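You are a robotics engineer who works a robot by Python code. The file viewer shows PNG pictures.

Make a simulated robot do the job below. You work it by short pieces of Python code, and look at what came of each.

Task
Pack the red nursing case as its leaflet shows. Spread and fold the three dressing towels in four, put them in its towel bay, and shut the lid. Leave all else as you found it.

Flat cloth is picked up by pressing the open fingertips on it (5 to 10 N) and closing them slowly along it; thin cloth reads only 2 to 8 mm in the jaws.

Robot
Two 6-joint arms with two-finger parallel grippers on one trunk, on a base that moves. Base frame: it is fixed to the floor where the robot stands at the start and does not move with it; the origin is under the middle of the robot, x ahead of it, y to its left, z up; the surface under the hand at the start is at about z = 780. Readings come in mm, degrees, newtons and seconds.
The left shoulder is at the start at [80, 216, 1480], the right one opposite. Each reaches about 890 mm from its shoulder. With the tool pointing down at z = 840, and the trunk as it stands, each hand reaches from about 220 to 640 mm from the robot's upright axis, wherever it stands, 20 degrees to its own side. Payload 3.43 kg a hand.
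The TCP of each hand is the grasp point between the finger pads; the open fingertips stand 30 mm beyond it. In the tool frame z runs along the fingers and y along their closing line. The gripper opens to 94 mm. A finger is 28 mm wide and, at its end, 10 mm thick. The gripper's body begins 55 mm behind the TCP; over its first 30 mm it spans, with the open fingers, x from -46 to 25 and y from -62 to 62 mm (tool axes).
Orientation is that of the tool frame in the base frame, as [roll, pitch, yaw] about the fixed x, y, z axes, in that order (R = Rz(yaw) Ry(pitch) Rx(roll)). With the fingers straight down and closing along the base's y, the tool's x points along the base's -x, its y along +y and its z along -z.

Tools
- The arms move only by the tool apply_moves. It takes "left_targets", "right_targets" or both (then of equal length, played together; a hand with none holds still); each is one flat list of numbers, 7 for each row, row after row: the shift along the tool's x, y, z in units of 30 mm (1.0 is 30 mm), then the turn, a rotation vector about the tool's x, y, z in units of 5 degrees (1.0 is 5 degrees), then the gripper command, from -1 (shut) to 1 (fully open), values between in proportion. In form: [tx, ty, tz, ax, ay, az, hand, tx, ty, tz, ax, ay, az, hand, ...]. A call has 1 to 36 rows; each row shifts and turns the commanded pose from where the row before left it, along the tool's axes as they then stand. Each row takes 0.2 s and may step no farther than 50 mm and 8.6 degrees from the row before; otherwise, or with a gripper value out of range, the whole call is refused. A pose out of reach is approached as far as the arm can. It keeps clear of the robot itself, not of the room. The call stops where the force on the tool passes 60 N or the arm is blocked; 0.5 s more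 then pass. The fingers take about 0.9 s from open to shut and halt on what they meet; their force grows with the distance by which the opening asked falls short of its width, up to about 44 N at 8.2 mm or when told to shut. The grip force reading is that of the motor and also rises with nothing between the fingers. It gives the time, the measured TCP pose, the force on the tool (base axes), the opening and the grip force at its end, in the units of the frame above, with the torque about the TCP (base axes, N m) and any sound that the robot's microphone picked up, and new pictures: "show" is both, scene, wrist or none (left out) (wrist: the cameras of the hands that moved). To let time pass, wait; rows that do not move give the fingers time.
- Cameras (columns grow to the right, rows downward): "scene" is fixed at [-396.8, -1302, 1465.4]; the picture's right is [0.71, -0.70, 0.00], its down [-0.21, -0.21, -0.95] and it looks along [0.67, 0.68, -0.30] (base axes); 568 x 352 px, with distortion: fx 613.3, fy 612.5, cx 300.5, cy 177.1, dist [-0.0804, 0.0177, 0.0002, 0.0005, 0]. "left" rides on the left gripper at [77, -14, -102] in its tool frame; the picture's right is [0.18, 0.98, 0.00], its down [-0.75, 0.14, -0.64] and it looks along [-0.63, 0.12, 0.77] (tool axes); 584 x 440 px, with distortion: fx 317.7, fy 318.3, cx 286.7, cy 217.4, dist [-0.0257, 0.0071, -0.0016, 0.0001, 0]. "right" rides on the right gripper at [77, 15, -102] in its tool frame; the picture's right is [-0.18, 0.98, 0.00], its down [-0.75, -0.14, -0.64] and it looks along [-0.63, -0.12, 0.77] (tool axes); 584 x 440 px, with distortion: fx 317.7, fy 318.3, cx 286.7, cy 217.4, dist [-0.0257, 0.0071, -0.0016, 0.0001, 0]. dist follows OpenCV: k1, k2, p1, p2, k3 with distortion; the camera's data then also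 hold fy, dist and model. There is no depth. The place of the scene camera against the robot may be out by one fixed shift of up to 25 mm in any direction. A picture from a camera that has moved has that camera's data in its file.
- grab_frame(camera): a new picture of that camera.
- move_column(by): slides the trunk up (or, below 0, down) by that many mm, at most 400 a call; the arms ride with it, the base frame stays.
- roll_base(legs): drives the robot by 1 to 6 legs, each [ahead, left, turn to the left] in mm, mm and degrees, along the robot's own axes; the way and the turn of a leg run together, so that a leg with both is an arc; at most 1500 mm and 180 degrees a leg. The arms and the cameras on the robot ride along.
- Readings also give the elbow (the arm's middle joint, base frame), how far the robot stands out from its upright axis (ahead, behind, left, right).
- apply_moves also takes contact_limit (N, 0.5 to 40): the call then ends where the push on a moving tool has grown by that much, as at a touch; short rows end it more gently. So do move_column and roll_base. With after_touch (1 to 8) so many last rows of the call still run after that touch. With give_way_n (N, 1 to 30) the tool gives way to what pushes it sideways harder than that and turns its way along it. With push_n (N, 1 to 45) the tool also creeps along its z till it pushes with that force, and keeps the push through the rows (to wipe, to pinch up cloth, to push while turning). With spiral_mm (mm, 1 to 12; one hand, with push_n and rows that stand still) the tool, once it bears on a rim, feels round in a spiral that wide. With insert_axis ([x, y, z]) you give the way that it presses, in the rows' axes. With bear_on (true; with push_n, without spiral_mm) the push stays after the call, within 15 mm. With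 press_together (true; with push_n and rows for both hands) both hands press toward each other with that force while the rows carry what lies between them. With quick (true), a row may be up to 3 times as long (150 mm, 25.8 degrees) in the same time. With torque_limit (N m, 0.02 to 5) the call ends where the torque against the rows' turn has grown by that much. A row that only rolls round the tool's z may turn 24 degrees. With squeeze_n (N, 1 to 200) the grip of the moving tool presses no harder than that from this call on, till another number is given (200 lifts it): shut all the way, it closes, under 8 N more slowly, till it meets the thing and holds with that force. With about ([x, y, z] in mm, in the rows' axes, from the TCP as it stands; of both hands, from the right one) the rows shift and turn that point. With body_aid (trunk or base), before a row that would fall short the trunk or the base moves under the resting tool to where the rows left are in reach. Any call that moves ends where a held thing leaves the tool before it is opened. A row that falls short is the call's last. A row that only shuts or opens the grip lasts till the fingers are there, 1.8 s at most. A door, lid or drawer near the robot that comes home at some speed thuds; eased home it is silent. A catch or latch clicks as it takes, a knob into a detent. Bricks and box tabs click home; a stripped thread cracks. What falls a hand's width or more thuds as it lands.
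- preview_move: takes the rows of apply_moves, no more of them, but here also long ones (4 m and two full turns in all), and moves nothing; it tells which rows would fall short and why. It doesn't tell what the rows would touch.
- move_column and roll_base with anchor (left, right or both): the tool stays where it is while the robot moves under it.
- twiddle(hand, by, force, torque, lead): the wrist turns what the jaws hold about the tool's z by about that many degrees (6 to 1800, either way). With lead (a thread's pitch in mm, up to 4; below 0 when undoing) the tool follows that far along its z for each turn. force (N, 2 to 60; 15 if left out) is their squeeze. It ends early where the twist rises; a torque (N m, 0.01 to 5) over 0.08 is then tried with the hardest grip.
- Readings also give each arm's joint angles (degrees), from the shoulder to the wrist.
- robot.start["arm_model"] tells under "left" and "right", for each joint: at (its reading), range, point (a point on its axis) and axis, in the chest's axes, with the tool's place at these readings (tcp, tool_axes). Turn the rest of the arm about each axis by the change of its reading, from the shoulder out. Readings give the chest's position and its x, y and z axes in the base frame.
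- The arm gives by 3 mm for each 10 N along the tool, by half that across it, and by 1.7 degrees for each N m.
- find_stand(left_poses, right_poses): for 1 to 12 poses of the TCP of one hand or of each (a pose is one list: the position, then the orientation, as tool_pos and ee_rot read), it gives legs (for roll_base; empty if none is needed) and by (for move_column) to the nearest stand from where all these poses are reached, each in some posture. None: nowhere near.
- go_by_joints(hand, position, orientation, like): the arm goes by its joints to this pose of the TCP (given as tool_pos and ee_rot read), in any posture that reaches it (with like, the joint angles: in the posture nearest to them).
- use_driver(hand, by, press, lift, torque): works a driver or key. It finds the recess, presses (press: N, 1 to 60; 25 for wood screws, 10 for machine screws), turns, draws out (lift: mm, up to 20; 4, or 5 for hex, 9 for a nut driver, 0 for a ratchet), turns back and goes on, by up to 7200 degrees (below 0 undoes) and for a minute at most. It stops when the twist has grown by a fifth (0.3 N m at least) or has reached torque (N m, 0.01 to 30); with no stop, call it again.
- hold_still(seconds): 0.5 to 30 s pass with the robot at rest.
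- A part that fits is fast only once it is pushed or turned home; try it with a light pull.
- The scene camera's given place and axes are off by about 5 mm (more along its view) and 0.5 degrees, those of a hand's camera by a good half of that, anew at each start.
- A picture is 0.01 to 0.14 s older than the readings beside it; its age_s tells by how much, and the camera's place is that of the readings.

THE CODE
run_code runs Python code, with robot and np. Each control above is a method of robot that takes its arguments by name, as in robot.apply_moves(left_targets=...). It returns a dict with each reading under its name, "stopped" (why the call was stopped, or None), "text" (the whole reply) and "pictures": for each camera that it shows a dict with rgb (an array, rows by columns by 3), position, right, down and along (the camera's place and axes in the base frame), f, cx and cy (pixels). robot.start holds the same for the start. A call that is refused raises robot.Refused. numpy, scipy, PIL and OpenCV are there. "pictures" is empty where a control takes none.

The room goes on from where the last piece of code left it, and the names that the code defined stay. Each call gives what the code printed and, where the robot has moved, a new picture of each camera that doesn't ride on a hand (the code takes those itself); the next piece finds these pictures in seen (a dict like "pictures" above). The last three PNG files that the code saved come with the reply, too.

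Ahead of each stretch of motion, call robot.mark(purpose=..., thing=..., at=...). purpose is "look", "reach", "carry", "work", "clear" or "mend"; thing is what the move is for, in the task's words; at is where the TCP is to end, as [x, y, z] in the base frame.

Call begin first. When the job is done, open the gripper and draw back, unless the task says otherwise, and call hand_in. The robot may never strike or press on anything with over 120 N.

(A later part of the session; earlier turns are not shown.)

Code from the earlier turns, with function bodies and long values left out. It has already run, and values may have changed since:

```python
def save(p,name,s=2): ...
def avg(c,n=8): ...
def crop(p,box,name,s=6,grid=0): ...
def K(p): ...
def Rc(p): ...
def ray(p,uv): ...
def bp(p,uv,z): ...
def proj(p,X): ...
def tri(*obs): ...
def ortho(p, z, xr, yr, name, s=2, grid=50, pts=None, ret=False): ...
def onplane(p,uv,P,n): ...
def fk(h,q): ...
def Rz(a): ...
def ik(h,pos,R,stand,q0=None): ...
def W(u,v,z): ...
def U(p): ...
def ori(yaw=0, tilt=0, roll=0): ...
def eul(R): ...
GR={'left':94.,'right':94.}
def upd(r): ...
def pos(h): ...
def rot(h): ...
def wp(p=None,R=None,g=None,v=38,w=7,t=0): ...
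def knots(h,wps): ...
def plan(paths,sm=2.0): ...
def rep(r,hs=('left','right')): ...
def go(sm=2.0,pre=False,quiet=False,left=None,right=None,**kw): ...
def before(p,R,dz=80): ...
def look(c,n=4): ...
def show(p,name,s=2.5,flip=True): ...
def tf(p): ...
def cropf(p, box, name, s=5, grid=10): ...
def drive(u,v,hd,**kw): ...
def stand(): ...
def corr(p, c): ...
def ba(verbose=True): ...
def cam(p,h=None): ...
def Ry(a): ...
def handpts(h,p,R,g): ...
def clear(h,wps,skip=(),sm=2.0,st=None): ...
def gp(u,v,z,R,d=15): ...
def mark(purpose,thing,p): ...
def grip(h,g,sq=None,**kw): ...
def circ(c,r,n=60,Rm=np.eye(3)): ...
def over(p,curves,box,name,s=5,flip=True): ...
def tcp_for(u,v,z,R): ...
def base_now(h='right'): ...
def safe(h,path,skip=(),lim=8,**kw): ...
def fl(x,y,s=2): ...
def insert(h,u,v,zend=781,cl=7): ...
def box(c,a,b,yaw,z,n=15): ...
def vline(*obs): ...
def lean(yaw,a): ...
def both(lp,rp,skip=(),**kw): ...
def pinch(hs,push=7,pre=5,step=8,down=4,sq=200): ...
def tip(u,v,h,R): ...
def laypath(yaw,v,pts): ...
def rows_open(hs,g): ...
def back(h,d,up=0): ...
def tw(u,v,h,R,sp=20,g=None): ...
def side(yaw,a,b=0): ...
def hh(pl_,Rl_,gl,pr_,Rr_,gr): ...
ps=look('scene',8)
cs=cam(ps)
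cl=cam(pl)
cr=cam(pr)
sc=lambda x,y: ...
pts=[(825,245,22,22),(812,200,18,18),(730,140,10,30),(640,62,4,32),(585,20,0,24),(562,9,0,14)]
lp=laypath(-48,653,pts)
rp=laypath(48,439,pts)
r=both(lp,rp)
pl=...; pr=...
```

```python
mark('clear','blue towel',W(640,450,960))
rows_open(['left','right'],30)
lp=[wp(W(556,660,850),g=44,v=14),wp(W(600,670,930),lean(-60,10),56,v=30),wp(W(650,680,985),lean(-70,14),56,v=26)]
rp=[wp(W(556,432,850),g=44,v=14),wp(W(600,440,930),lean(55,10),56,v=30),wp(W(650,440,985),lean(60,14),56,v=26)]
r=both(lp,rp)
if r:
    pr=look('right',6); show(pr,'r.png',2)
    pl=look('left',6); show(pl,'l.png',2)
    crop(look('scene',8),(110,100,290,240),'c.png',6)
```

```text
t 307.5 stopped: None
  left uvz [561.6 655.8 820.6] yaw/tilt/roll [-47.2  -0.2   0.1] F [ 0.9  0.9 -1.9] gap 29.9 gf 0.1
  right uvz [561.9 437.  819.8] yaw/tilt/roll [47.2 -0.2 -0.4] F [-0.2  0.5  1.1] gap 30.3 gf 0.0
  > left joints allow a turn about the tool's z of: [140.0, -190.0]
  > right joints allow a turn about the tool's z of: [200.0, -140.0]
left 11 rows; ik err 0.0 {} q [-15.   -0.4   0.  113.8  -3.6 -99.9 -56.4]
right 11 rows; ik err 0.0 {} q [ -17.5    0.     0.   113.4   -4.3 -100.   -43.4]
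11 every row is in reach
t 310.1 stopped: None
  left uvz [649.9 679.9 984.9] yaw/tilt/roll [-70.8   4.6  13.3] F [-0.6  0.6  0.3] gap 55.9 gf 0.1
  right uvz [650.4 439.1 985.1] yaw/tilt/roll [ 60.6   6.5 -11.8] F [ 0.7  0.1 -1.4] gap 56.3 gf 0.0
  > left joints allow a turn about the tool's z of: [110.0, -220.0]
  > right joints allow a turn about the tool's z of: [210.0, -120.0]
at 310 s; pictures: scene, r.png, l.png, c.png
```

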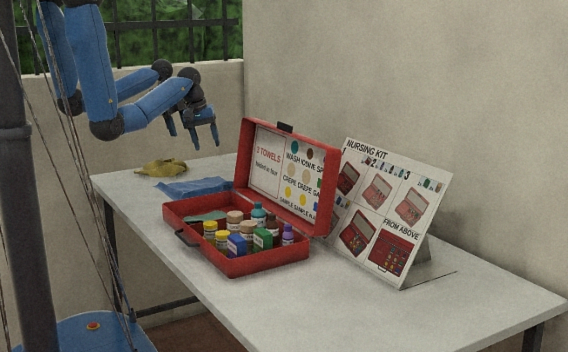

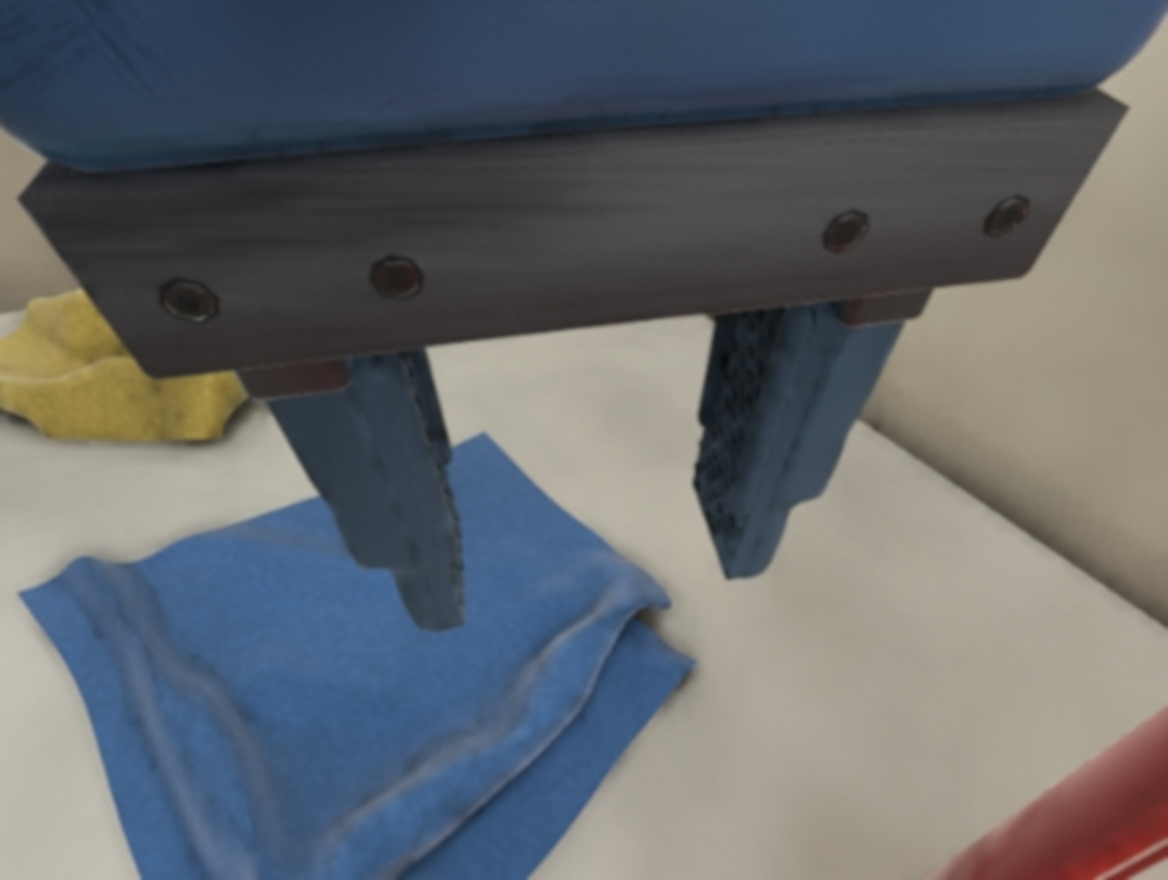

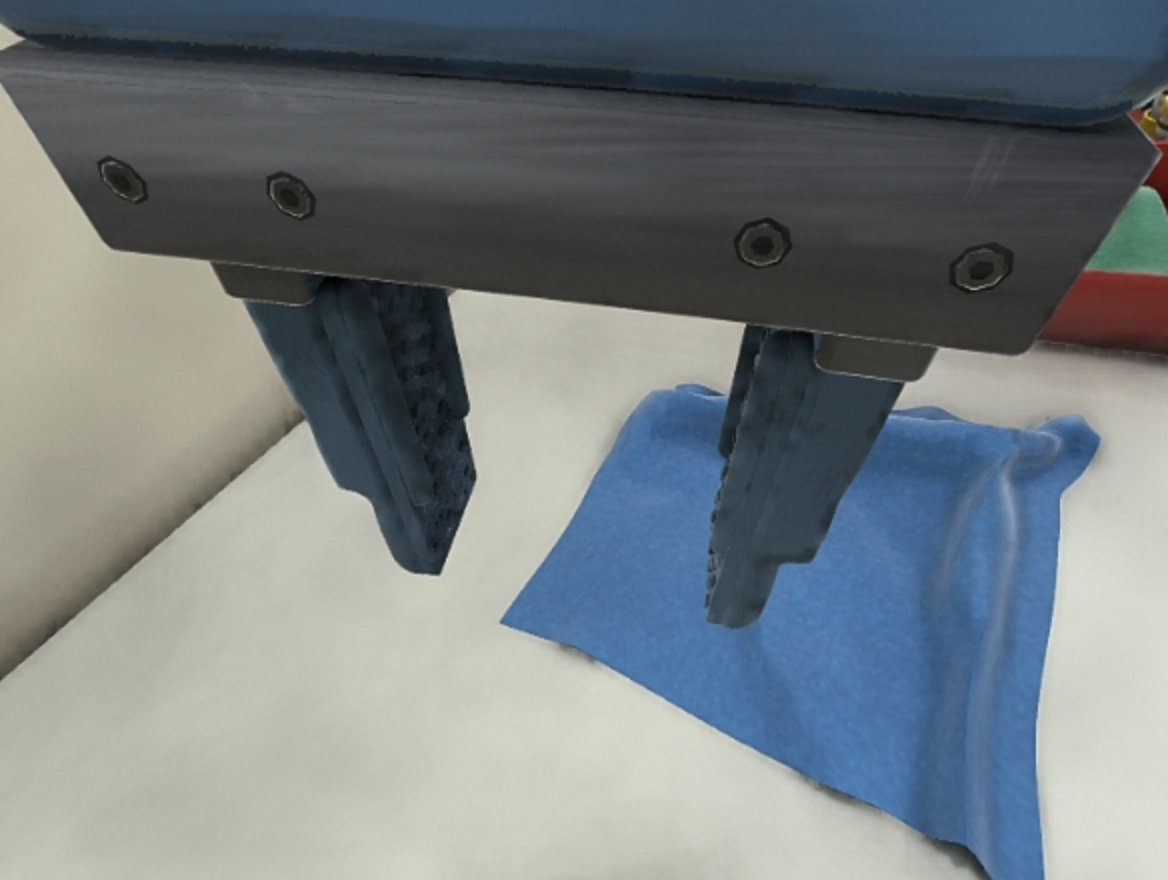

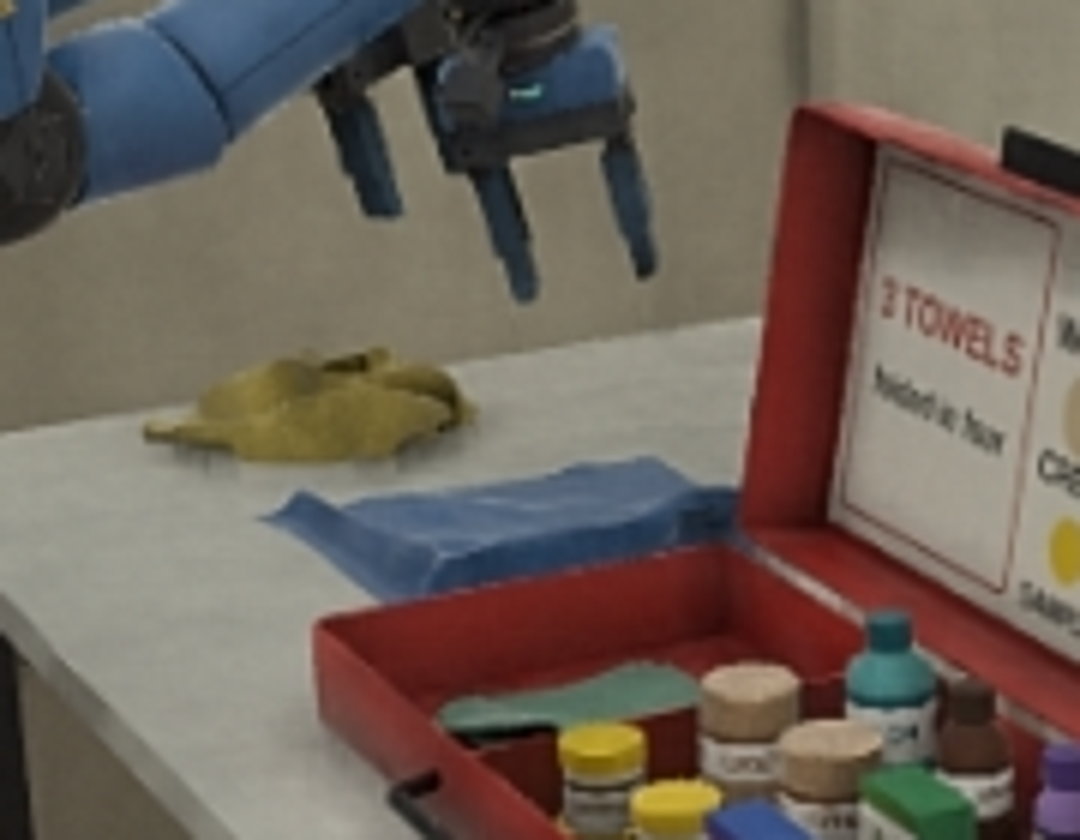

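```python
cl=cam(pl);cr=cam(pr)
ortho(cr,784,(500,880),(340,720),'o1.png',2.6,20)
ortho(cl,784,(500,880),(340,720),'o2.png',2.6,20)
for n,c,qs in(('r',cr,[(20,592),(486,432),(696,662),(670,604),(530,878),(142,878)]),('l',cl,[(500,622),(1100,440),(1080,415),(1060,495),(1043,878),(690,384)])):
    for q in qs: print(n,q,bp(c,fl(*q),783).round(0))
print(tri((cl,fl(500,622)),(cr,fl(486,432))))
```

```text
r (20, 592) [532. 654. 783.]
r (486, 432) [783. 641. 783.]
r (696, 662) [775. 439. 783.]
r (670, 604) [790. 471. 783.]
r (530, 878) [649. 416. 783.]
r (142, 878) [541. 503. 783.]
l (500, 622) [778. 641. 783.]
l (1100, 440) [526. 411. 783.]
l (1080, 415) [536. 393. 783.]
l (1060, 495) [541. 459. 783.]
l (1043, 878) [532. 643. 783.]
l (690, 384) [764. 428. 783.]
(array([781.1, 640.7, 782.3]), [1.823923999804283, 1.8239239998041779])
at 310 s; pictures: o1.png, o2.png
```

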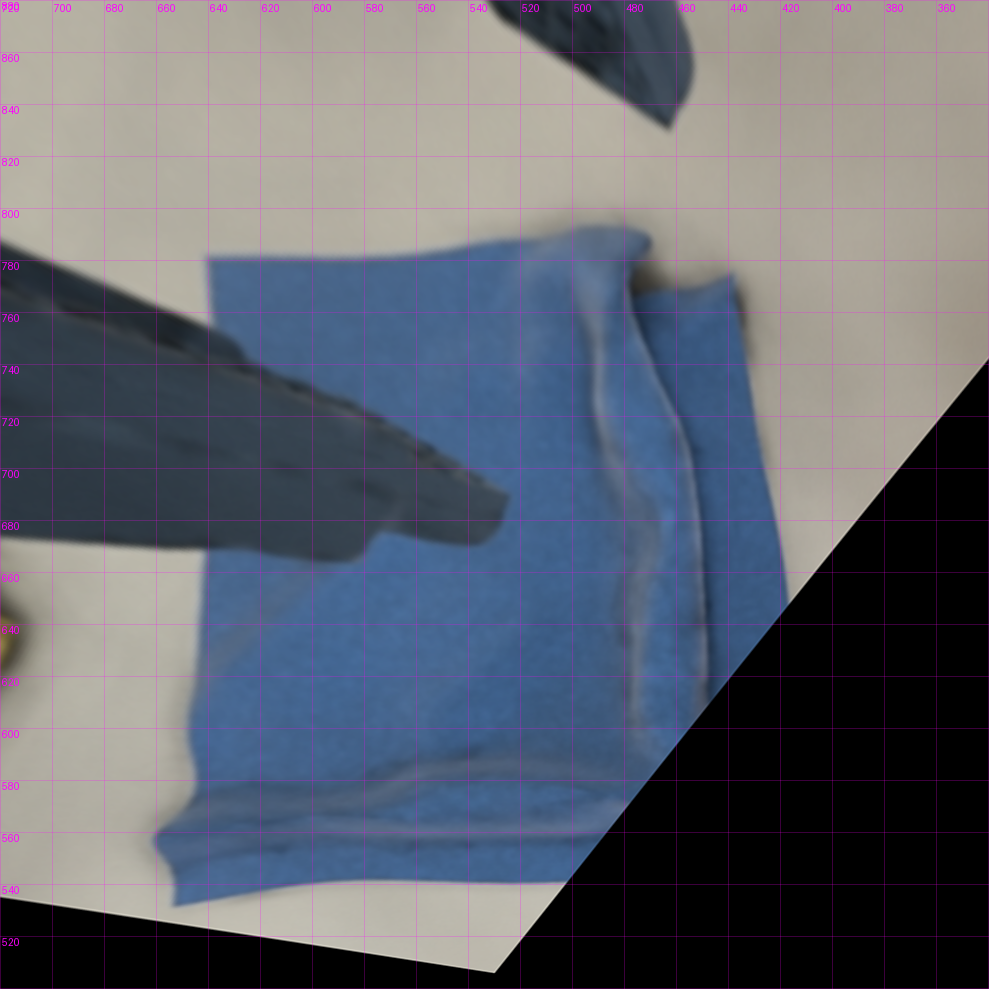

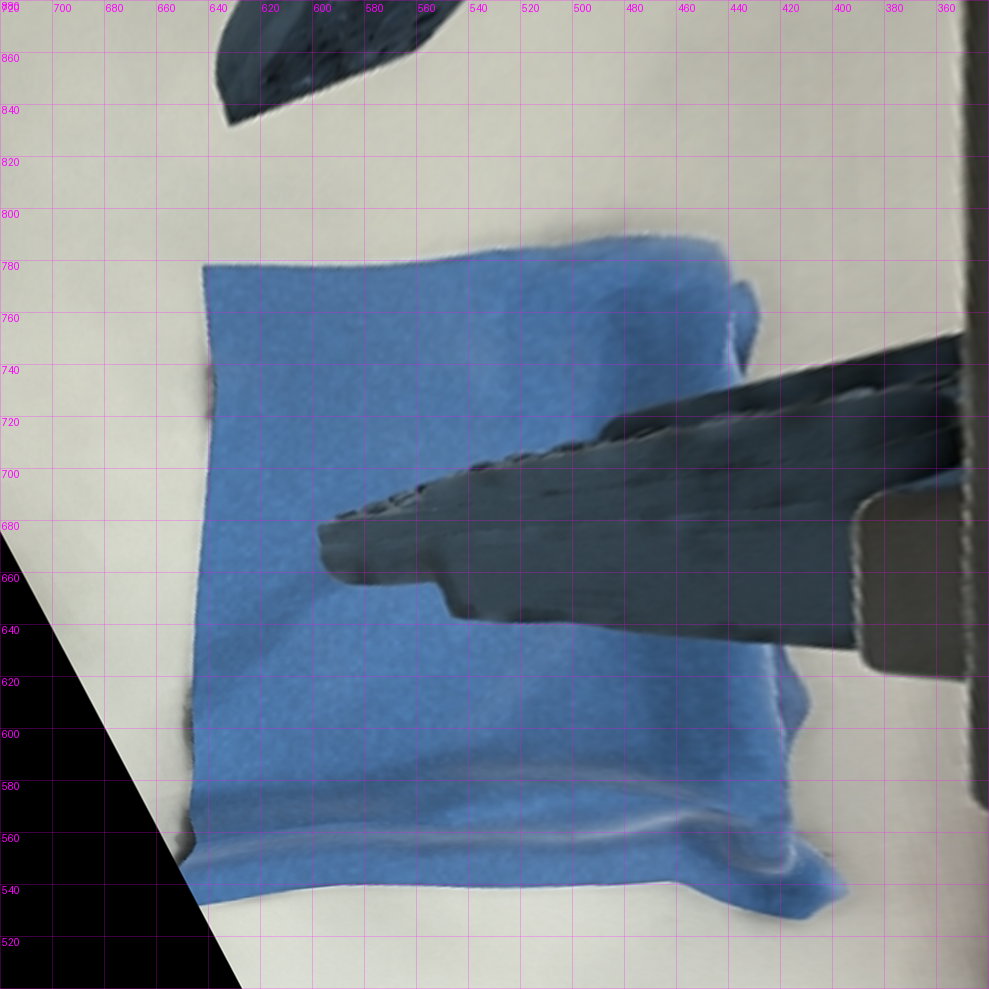

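```python
lp=[wp(W(675,630,880),ori(-88),94,v=32),wp(W(680,618,818),ori(-90),94,v=18)]
rp=[wp(W(664,424,880),ori(95),94,v=32),wp(W(666,423,818),ori(98),94,v=18)]
mark('work','blue towel',W(666,408,812))
r=both(lp,rp)
if r:
    pr=look('right',6); show(pr,'r.png',2)
    pl=look('left',6); show(pl,'l.png',2)
```

```text
left 10 rows; ik err 0.0 {} q [-20.3  14.8   0.   65.5   0.  -80.3 -70.1]
right 11 rows; ik err 0.0 {'lid': (24, 10, 85)} q [-12.3   8.8   0.   73.6   0.  -82.4 -85.3]
11 every row is in reach
t 312.8 stopped: None
  left uvz [680.1 618.2 818.2] yaw/tilt/roll [-89.7   0.1  -0.3] F [ 0.7  2.1 -0.4] gap 93.8 gf 0.2
  right uvz [667.3 423.5 818.1] yaw/tilt/roll [98.2 -0.1 -0.5] F [1.5 1.1 1.8] gap 93.2 gf 0.0
  > left joints allow a turn about the tool's z of: [100.0, -240.0]
  > right joints allow a turn about the tool's z of: [250.0, -80.0]
at 313 s; pictures: scene, r.png, l.png
```

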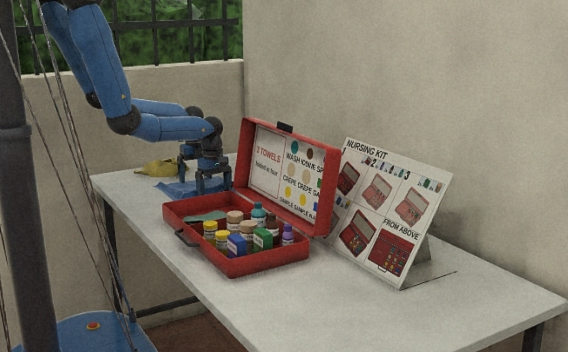

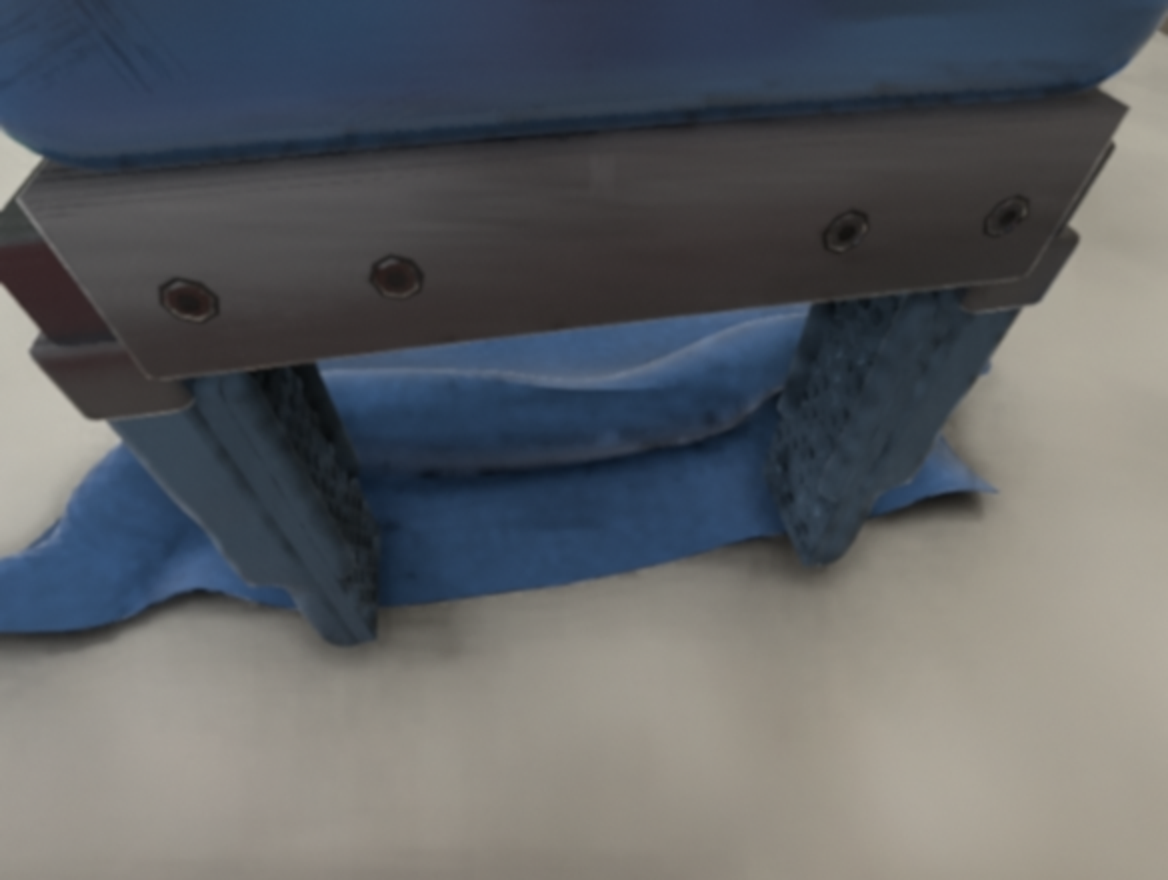

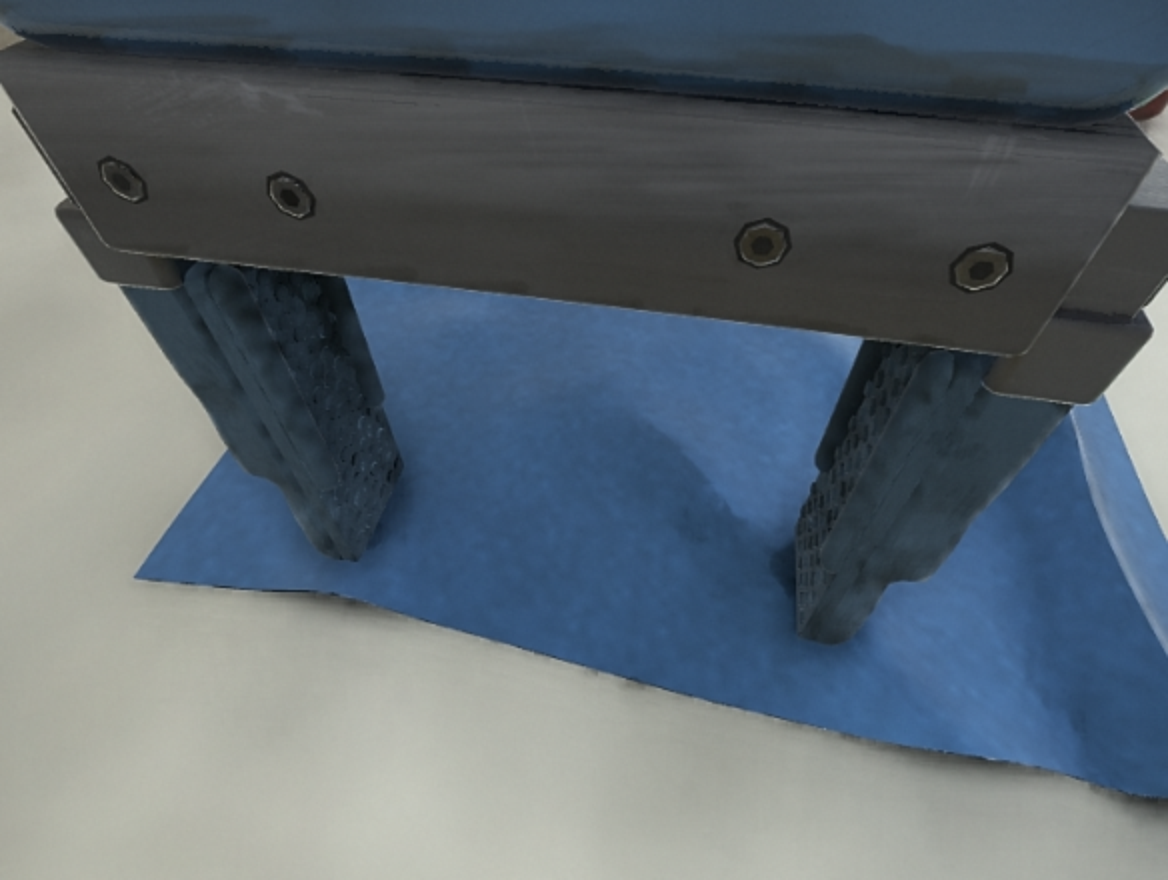

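```python
def stroke(d,push=5,n=6,pre=4,down=3):
    kw={}
    for h,(dx,dy,az) in d.items():
        g=GR[h]/47-1
        rows=[[0,0,down/30,0,0,0,g]]+[[0,0,0,0,0,0,g]]*pre+[[dx/30/n,dy/30/n,0,0,0,az/5/n,g]]*n
        kw[h+'_targets']=[float(x) for x in np.ravel(rows)]
    r=upd(robot.apply_moves(**kw,push_n=push));rep(r,list(d));return r
r=stroke({'left':(42,0,-6),'right':(13,0,6)})
pr=look('right',6); show(pr,'r.png',2)
pl=look('left',6); show(pl,'l.png',2)
crop(look('scene',8),(110,100,290,240),'c.png',6)
```

```text
t 315.5 stopped: None
  left uvz [678.8 657.9 811.4] yaw/tilt/roll [-84.    0.4   0.1] F [ 1.2 -2.6  5.8] gap 93.8 gf 0.0
  right uvz [668.3 410.4 812.1] yaw/tilt/roll [92.2  0.2 -0.3] F [0.3 3.7 5.5] gap 93.2 gf 0.1
  > left joints allow a turn about the tool's z of: [100.0, -240.0]
  > right joints allow a turn about the tool's z of: [250.0, -90.0]
at 316 s; pictures: scene, r.png, l.png, c.png
```

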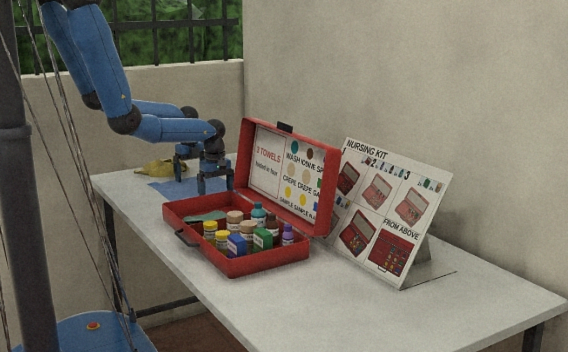

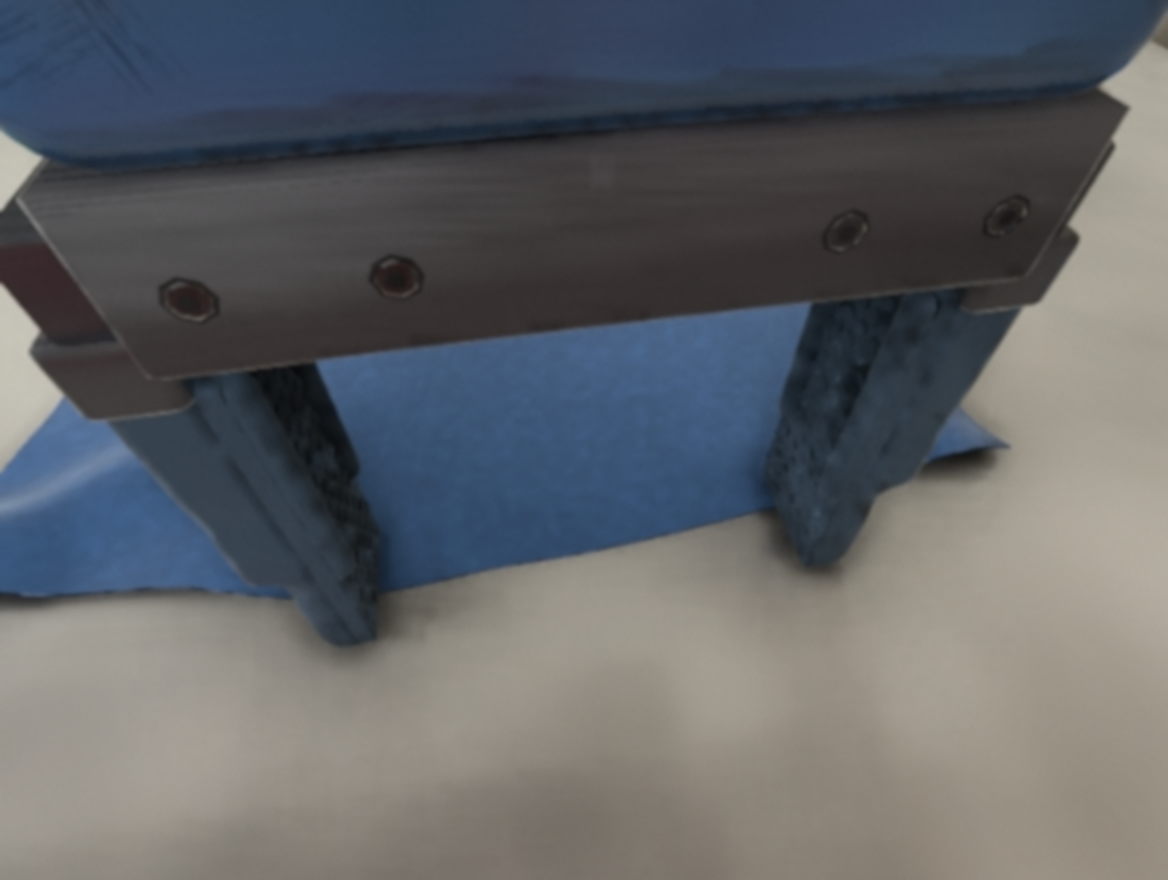

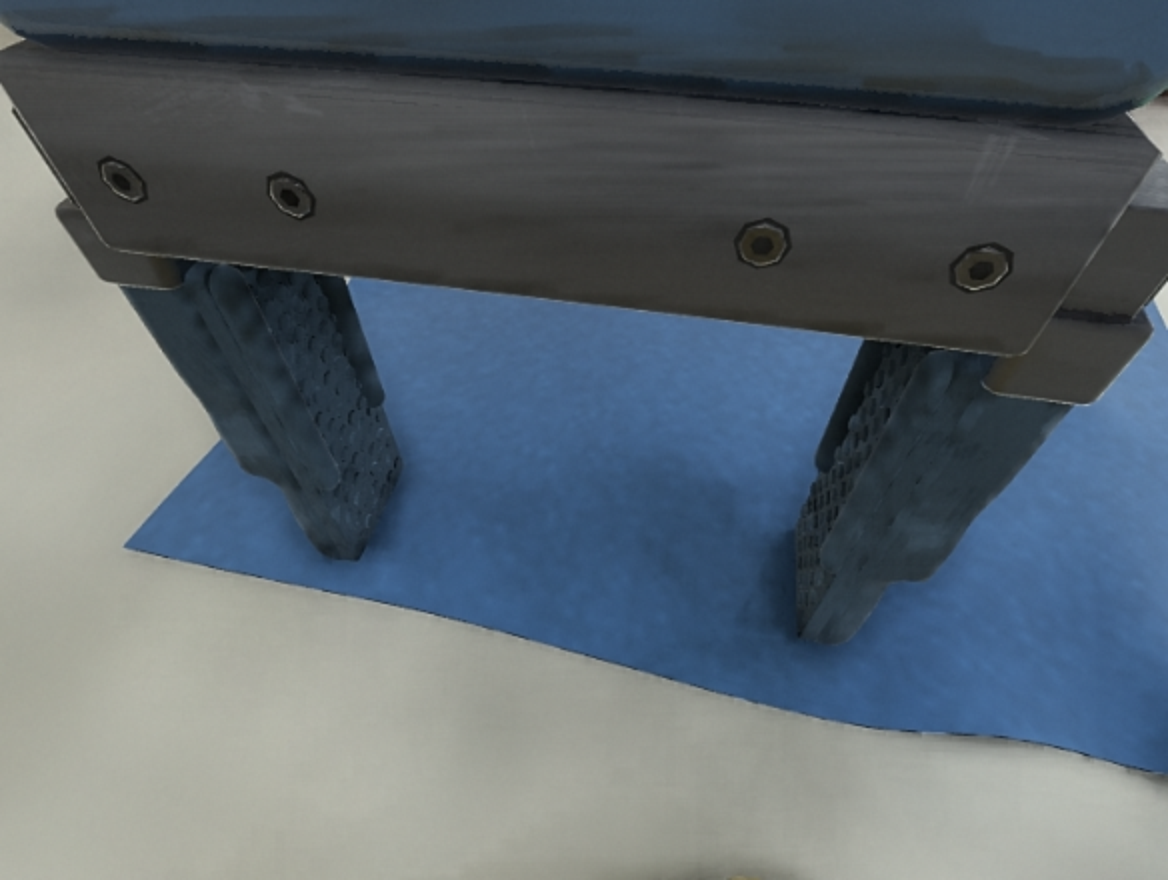

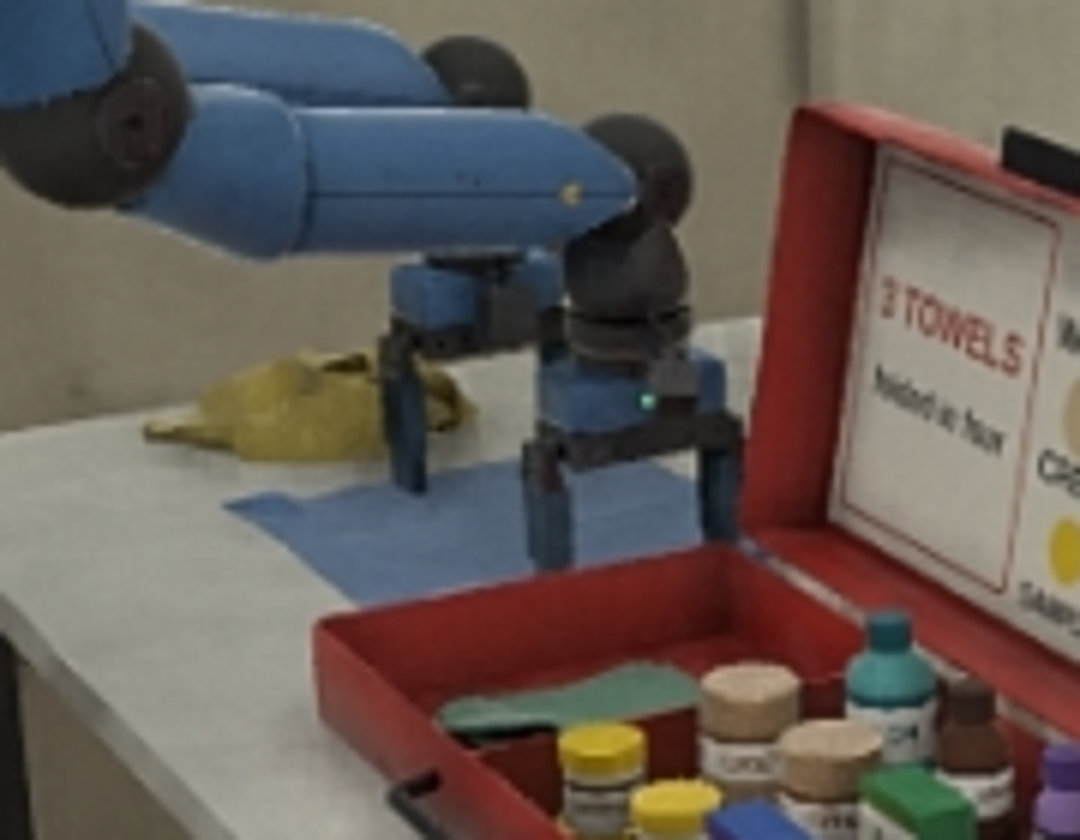

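```python
cl=cam(pl);cr=cam(pr);ps=look('scene',8);cs=cam(ps)
sc=lambda x,y:(110+x/6-.5,100+y/6-.5)
for n,c,qs in(('r',cr,[(1008,446),(380,593),(770,508),(0,596),(0,470),(62,400)]),('l',cl,[(124,546),(220,441),(1166,773),(740,698),(1152,305),(350,281)])):
    for q in qs: print(n,q,bp(c,fl(*q),783).round(0))
print(bp(cs,sc(222,505),783),bp(cs,sc(360,605),783),bp(cs,sc(650,458),783))
print(U(pos('left')),U(pos('right')))
```

```text
r (1008, 446) [785. 425. 783.]
r (380, 593) [622. 406. 783.]
r (770, 508) [715. 415. 783.]
r (0, 596) [539. 417. 783.]
r (0, 470) [523. 455. 783.]
r (62, 400) [529. 479. 783.]
l (124, 546) [776. 688. 783.]
l (220, 441) [775. 655. 783.]
l (1166, 773) [563. 674. 783.]
l (740, 698) [638. 682. 783.]
l (1152, 305) [529. 522. 783.]
l (350, 281) [779. 584. 783.]
[518.8 690.3 783. ] [526.3 476.9 783. ] [777.7 641.4 783. ]
[678.8 657.9 811.4] [668.3 410.4 812.1]
at 316 s; pictures: none, as the robot has not moved
```

```python
mark('reach','blue towel',W(648,446,812))
lp=[wp(W(676,657,835),g=94,v=12),wp(W(640,652,905),ori(-90),56,v=22)]
rp=[wp(W(666,414,835),g=94,v=12),wp(W(640,446,905),ori(90),56,v=22)]
r=both(lp,rp)
if r:
    pr=look('right',6);pl=look('left',6);cl=cam(pl);cr=cam(pr)
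    ortho(cr,783,(480,820),(370,720),'o1.png',2.8,20)
    ortho(cl,783,(480,820),(370,720),'o2.png',2.8,20)
    crop(look('scene',8),(110,100,290,240),'c.png',6)
```

```text
left 8 rows; ik err 0.0 {} q [-17.6   4.8   0.   94.4  -0.  -99.2 -72.8]
right 8 rows; ik err 0.0 {'lid': (24, 0, 85)} q [-16.5   4.2   0.   95.1   0.  -99.3 -73.1]
8 every row is in reach
t 317.9 stopped: None
  left uvz [639.6 653.1 902. ] yaw/tilt/roll [-89.9  -0.2  -0.2] F [-0.3  0.4 -0.9] gap 55.8 gf 0.0
  right uvz [639.8 446.  903. ] yaw/tilt/roll [90.1 -0.2 -0.1] F [-0.   0.6 -0.8] gap 55.3 gf 0.0
  > left joints allow a turn about the tool's z of: [100.0, -240.0]
  > right joints allow a turn about the tool's z of: [240.0, -100.0]
at 318 s; pictures: scene, o1.png, o2.png, c.png
```

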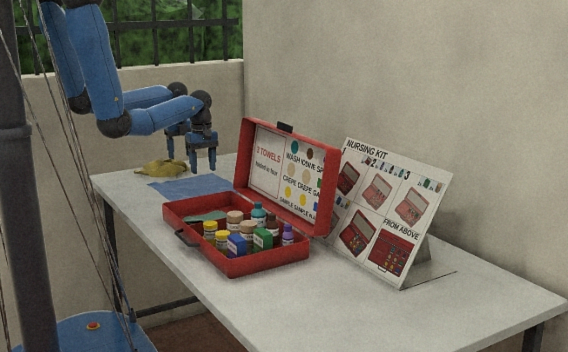

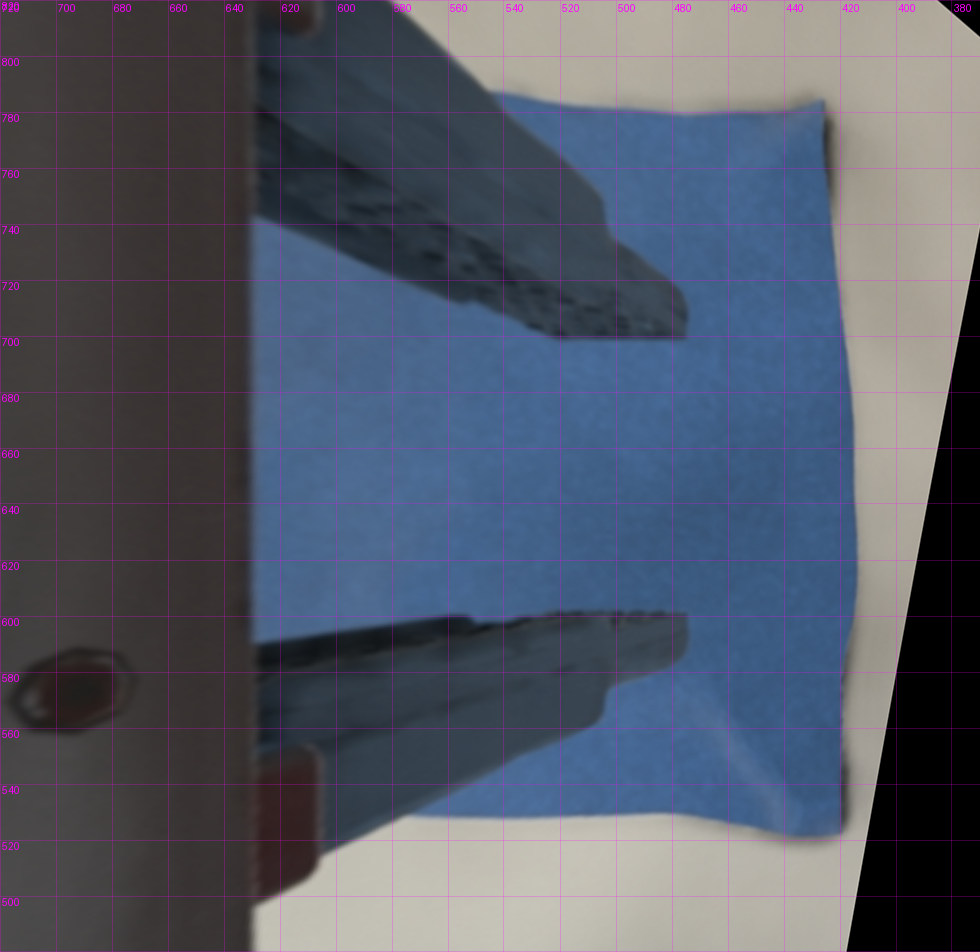

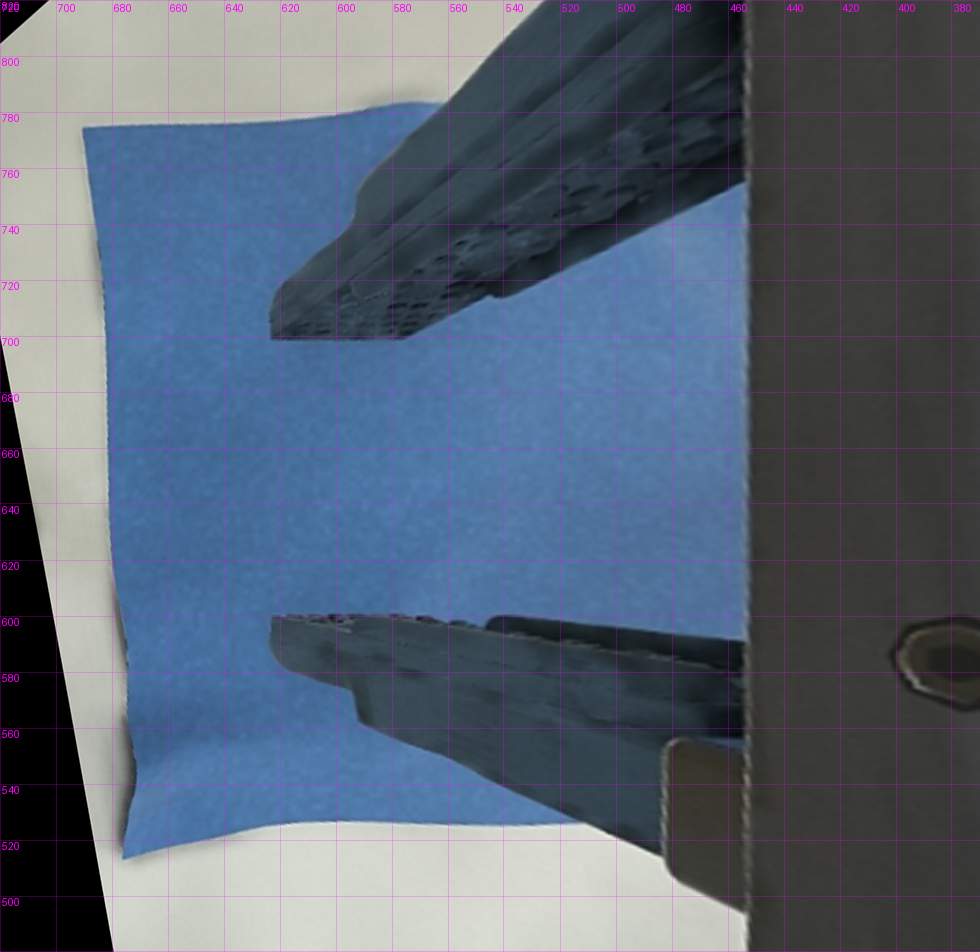

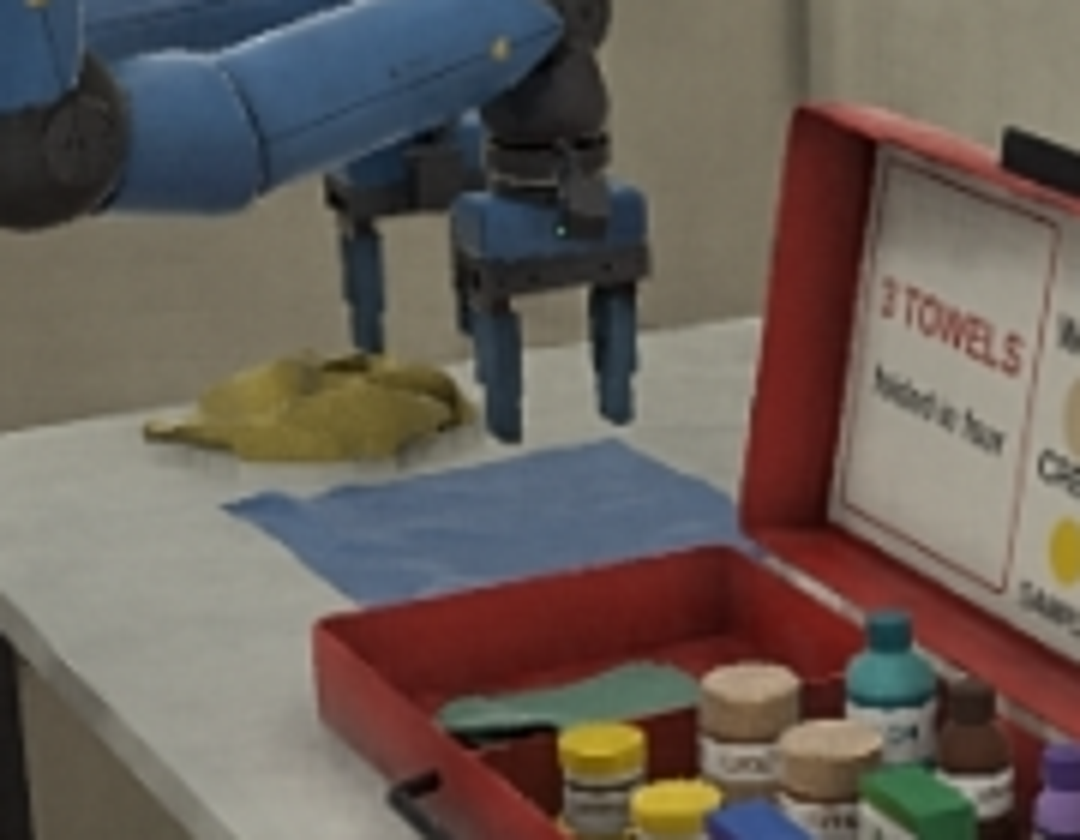

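```python
mark('reach','blue towel',W(652,451,812))
lp=[wp(W(646,647,850),ori(-88),56,v=24),wp(W(646,647,818),v=14)]
rp=[wp(W(652,451,850),ori(92),56,v=24),wp(W(652,451,818),v=14)]
r=both(lp,rp)
if r:
    r=pinch(['left','right'],pre=3)
    pr=look('right',6); show(pr,'r.png',1.5)
    pl=look('left',6); show(pl,'l.png',1.5)
```

```text
left 7 rows; ik err 0.0 {} q [-18.    7.4   0.   75.4   0.  -82.8 -70.4]
right 7 rows; ik err 0.0 {} q [-16.7   7.7   0.   75.    0.  -82.7 -74.9]
7 every row is in reach
t 319.7 stopped: None
  left uvz [646.7 647.3 817.9] yaw/tilt/roll [-88.  -0.   0.] F [-1.3  0.8  0. ] gap 55.8 gf 0.1
  right uvz [652.3 450.4 818.3] yaw/tilt/roll [91.9  0.1  0. ] F [ 0.1  1.4 -0.2] gap 55.3 gf 0.0
  > left joints allow a turn about the tool's z of: [100.0, -240.0]
  > right joints allow a turn about the tool's z of: [240.0, -90.0]
t 324.9 stopped: None
  left uvz [646.1 646.6 811.3] yaw/tilt/roll [-88.   -0.2   0.4] F [1.  1.5 8.1] gap 1.9 gf 43.8
  right uvz [652.4 451.  811.8] yaw/tilt/roll [91.8  0.1 -0.1] F [0.3 2.1 7.6] gap 2.0 gf 29.5
  > left joints allow a turn about the tool's z of: [100.0, -240.0]
  > right joints allow a turn about the tool's z of: [240.0, -90.0]
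at 325 s; pictures: scene, r.png, l.png
```

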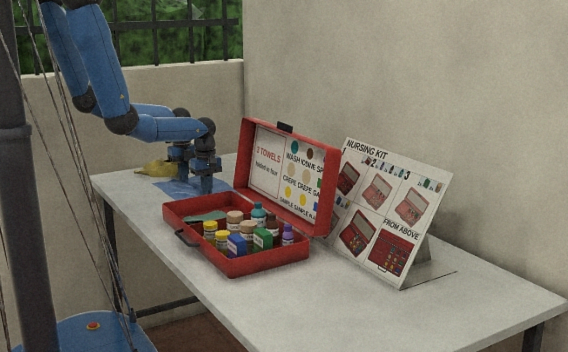

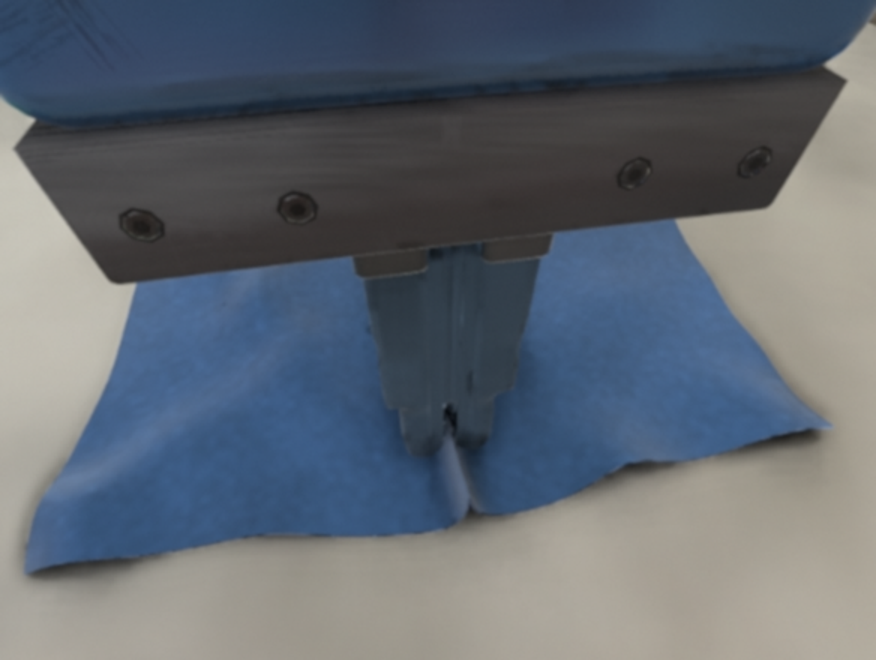

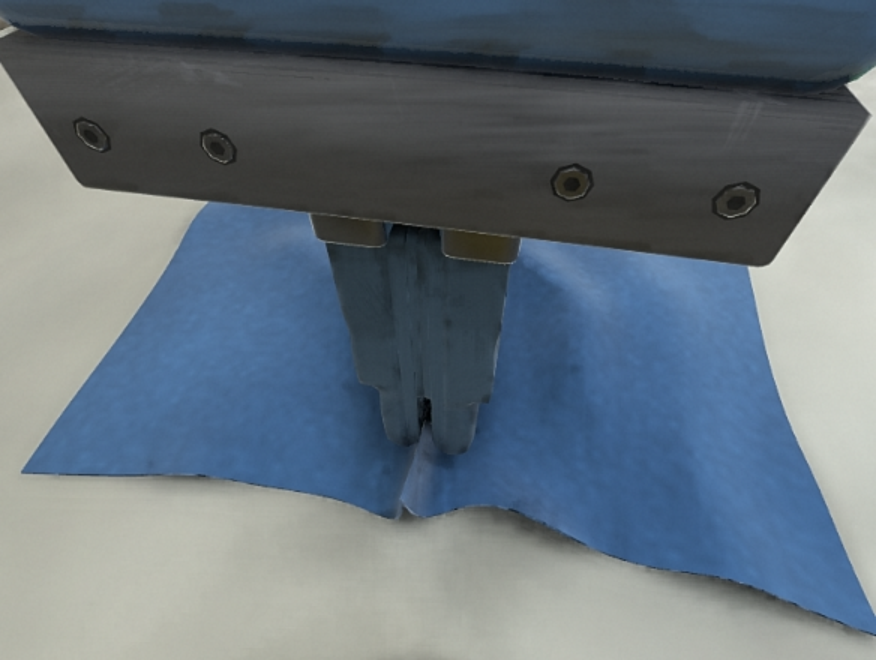

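```python
u0=660
pts=[(u0-30,104,8,22),(u0-105,30,30,22),(u0-135,16,36,16)]
lp=[wp(W(647,647,830),g=0,v=10),wp(W(u0,647,948),lean(-90,0),v=26)]+laypath(-90,647,pts)
rp=[wp(W(652,451,830),g=0,v=10),wp(W(u0,451,948),lean(90,0),v=26)]+laypath(90,451,pts)
mark('work','blue towel',rp[-1]['p'])
r=both(lp,rp)
if r:
    pr=look('right',6); show(pr,'r.png',1.5)
    pl=look('left',6); show(pl,'l.png',1.5)
    crop(look('scene',8),(110,100,290,240),'c.png',6)
```

```text
left 19 rows; ik err 0.0 {} q [-46.1 -26.4   0.   99.9 -32.5 -51.5 -28.7]
right 19 rows; ik err 0.0 {} q [-45.3 -27.    0.  100.3 -32.6 -51.3 -28.5]
19 every row is in reach
t 329.2 stopped: None
  left uvz [507.5 647.8 819.7] yaw/tilt/roll [-89.7   0.1  35.4] F [-1.2 -0.6 -0.2] gap 1.9 gf 43.9
  right uvz [507.  450.6 819.7] yaw/tilt/roll [ 90.1   0.1 -35.7] F [1.  0.2 0.4] gap 2.0 gf 30.1
  > left joints allow a turn about the tool's z of: [140.0, -200.0]
  > right joints allow a turn about the tool's z of: [200.0, -140.0]
at 329 s; pictures: scene, r.png, l.png, c.png
```

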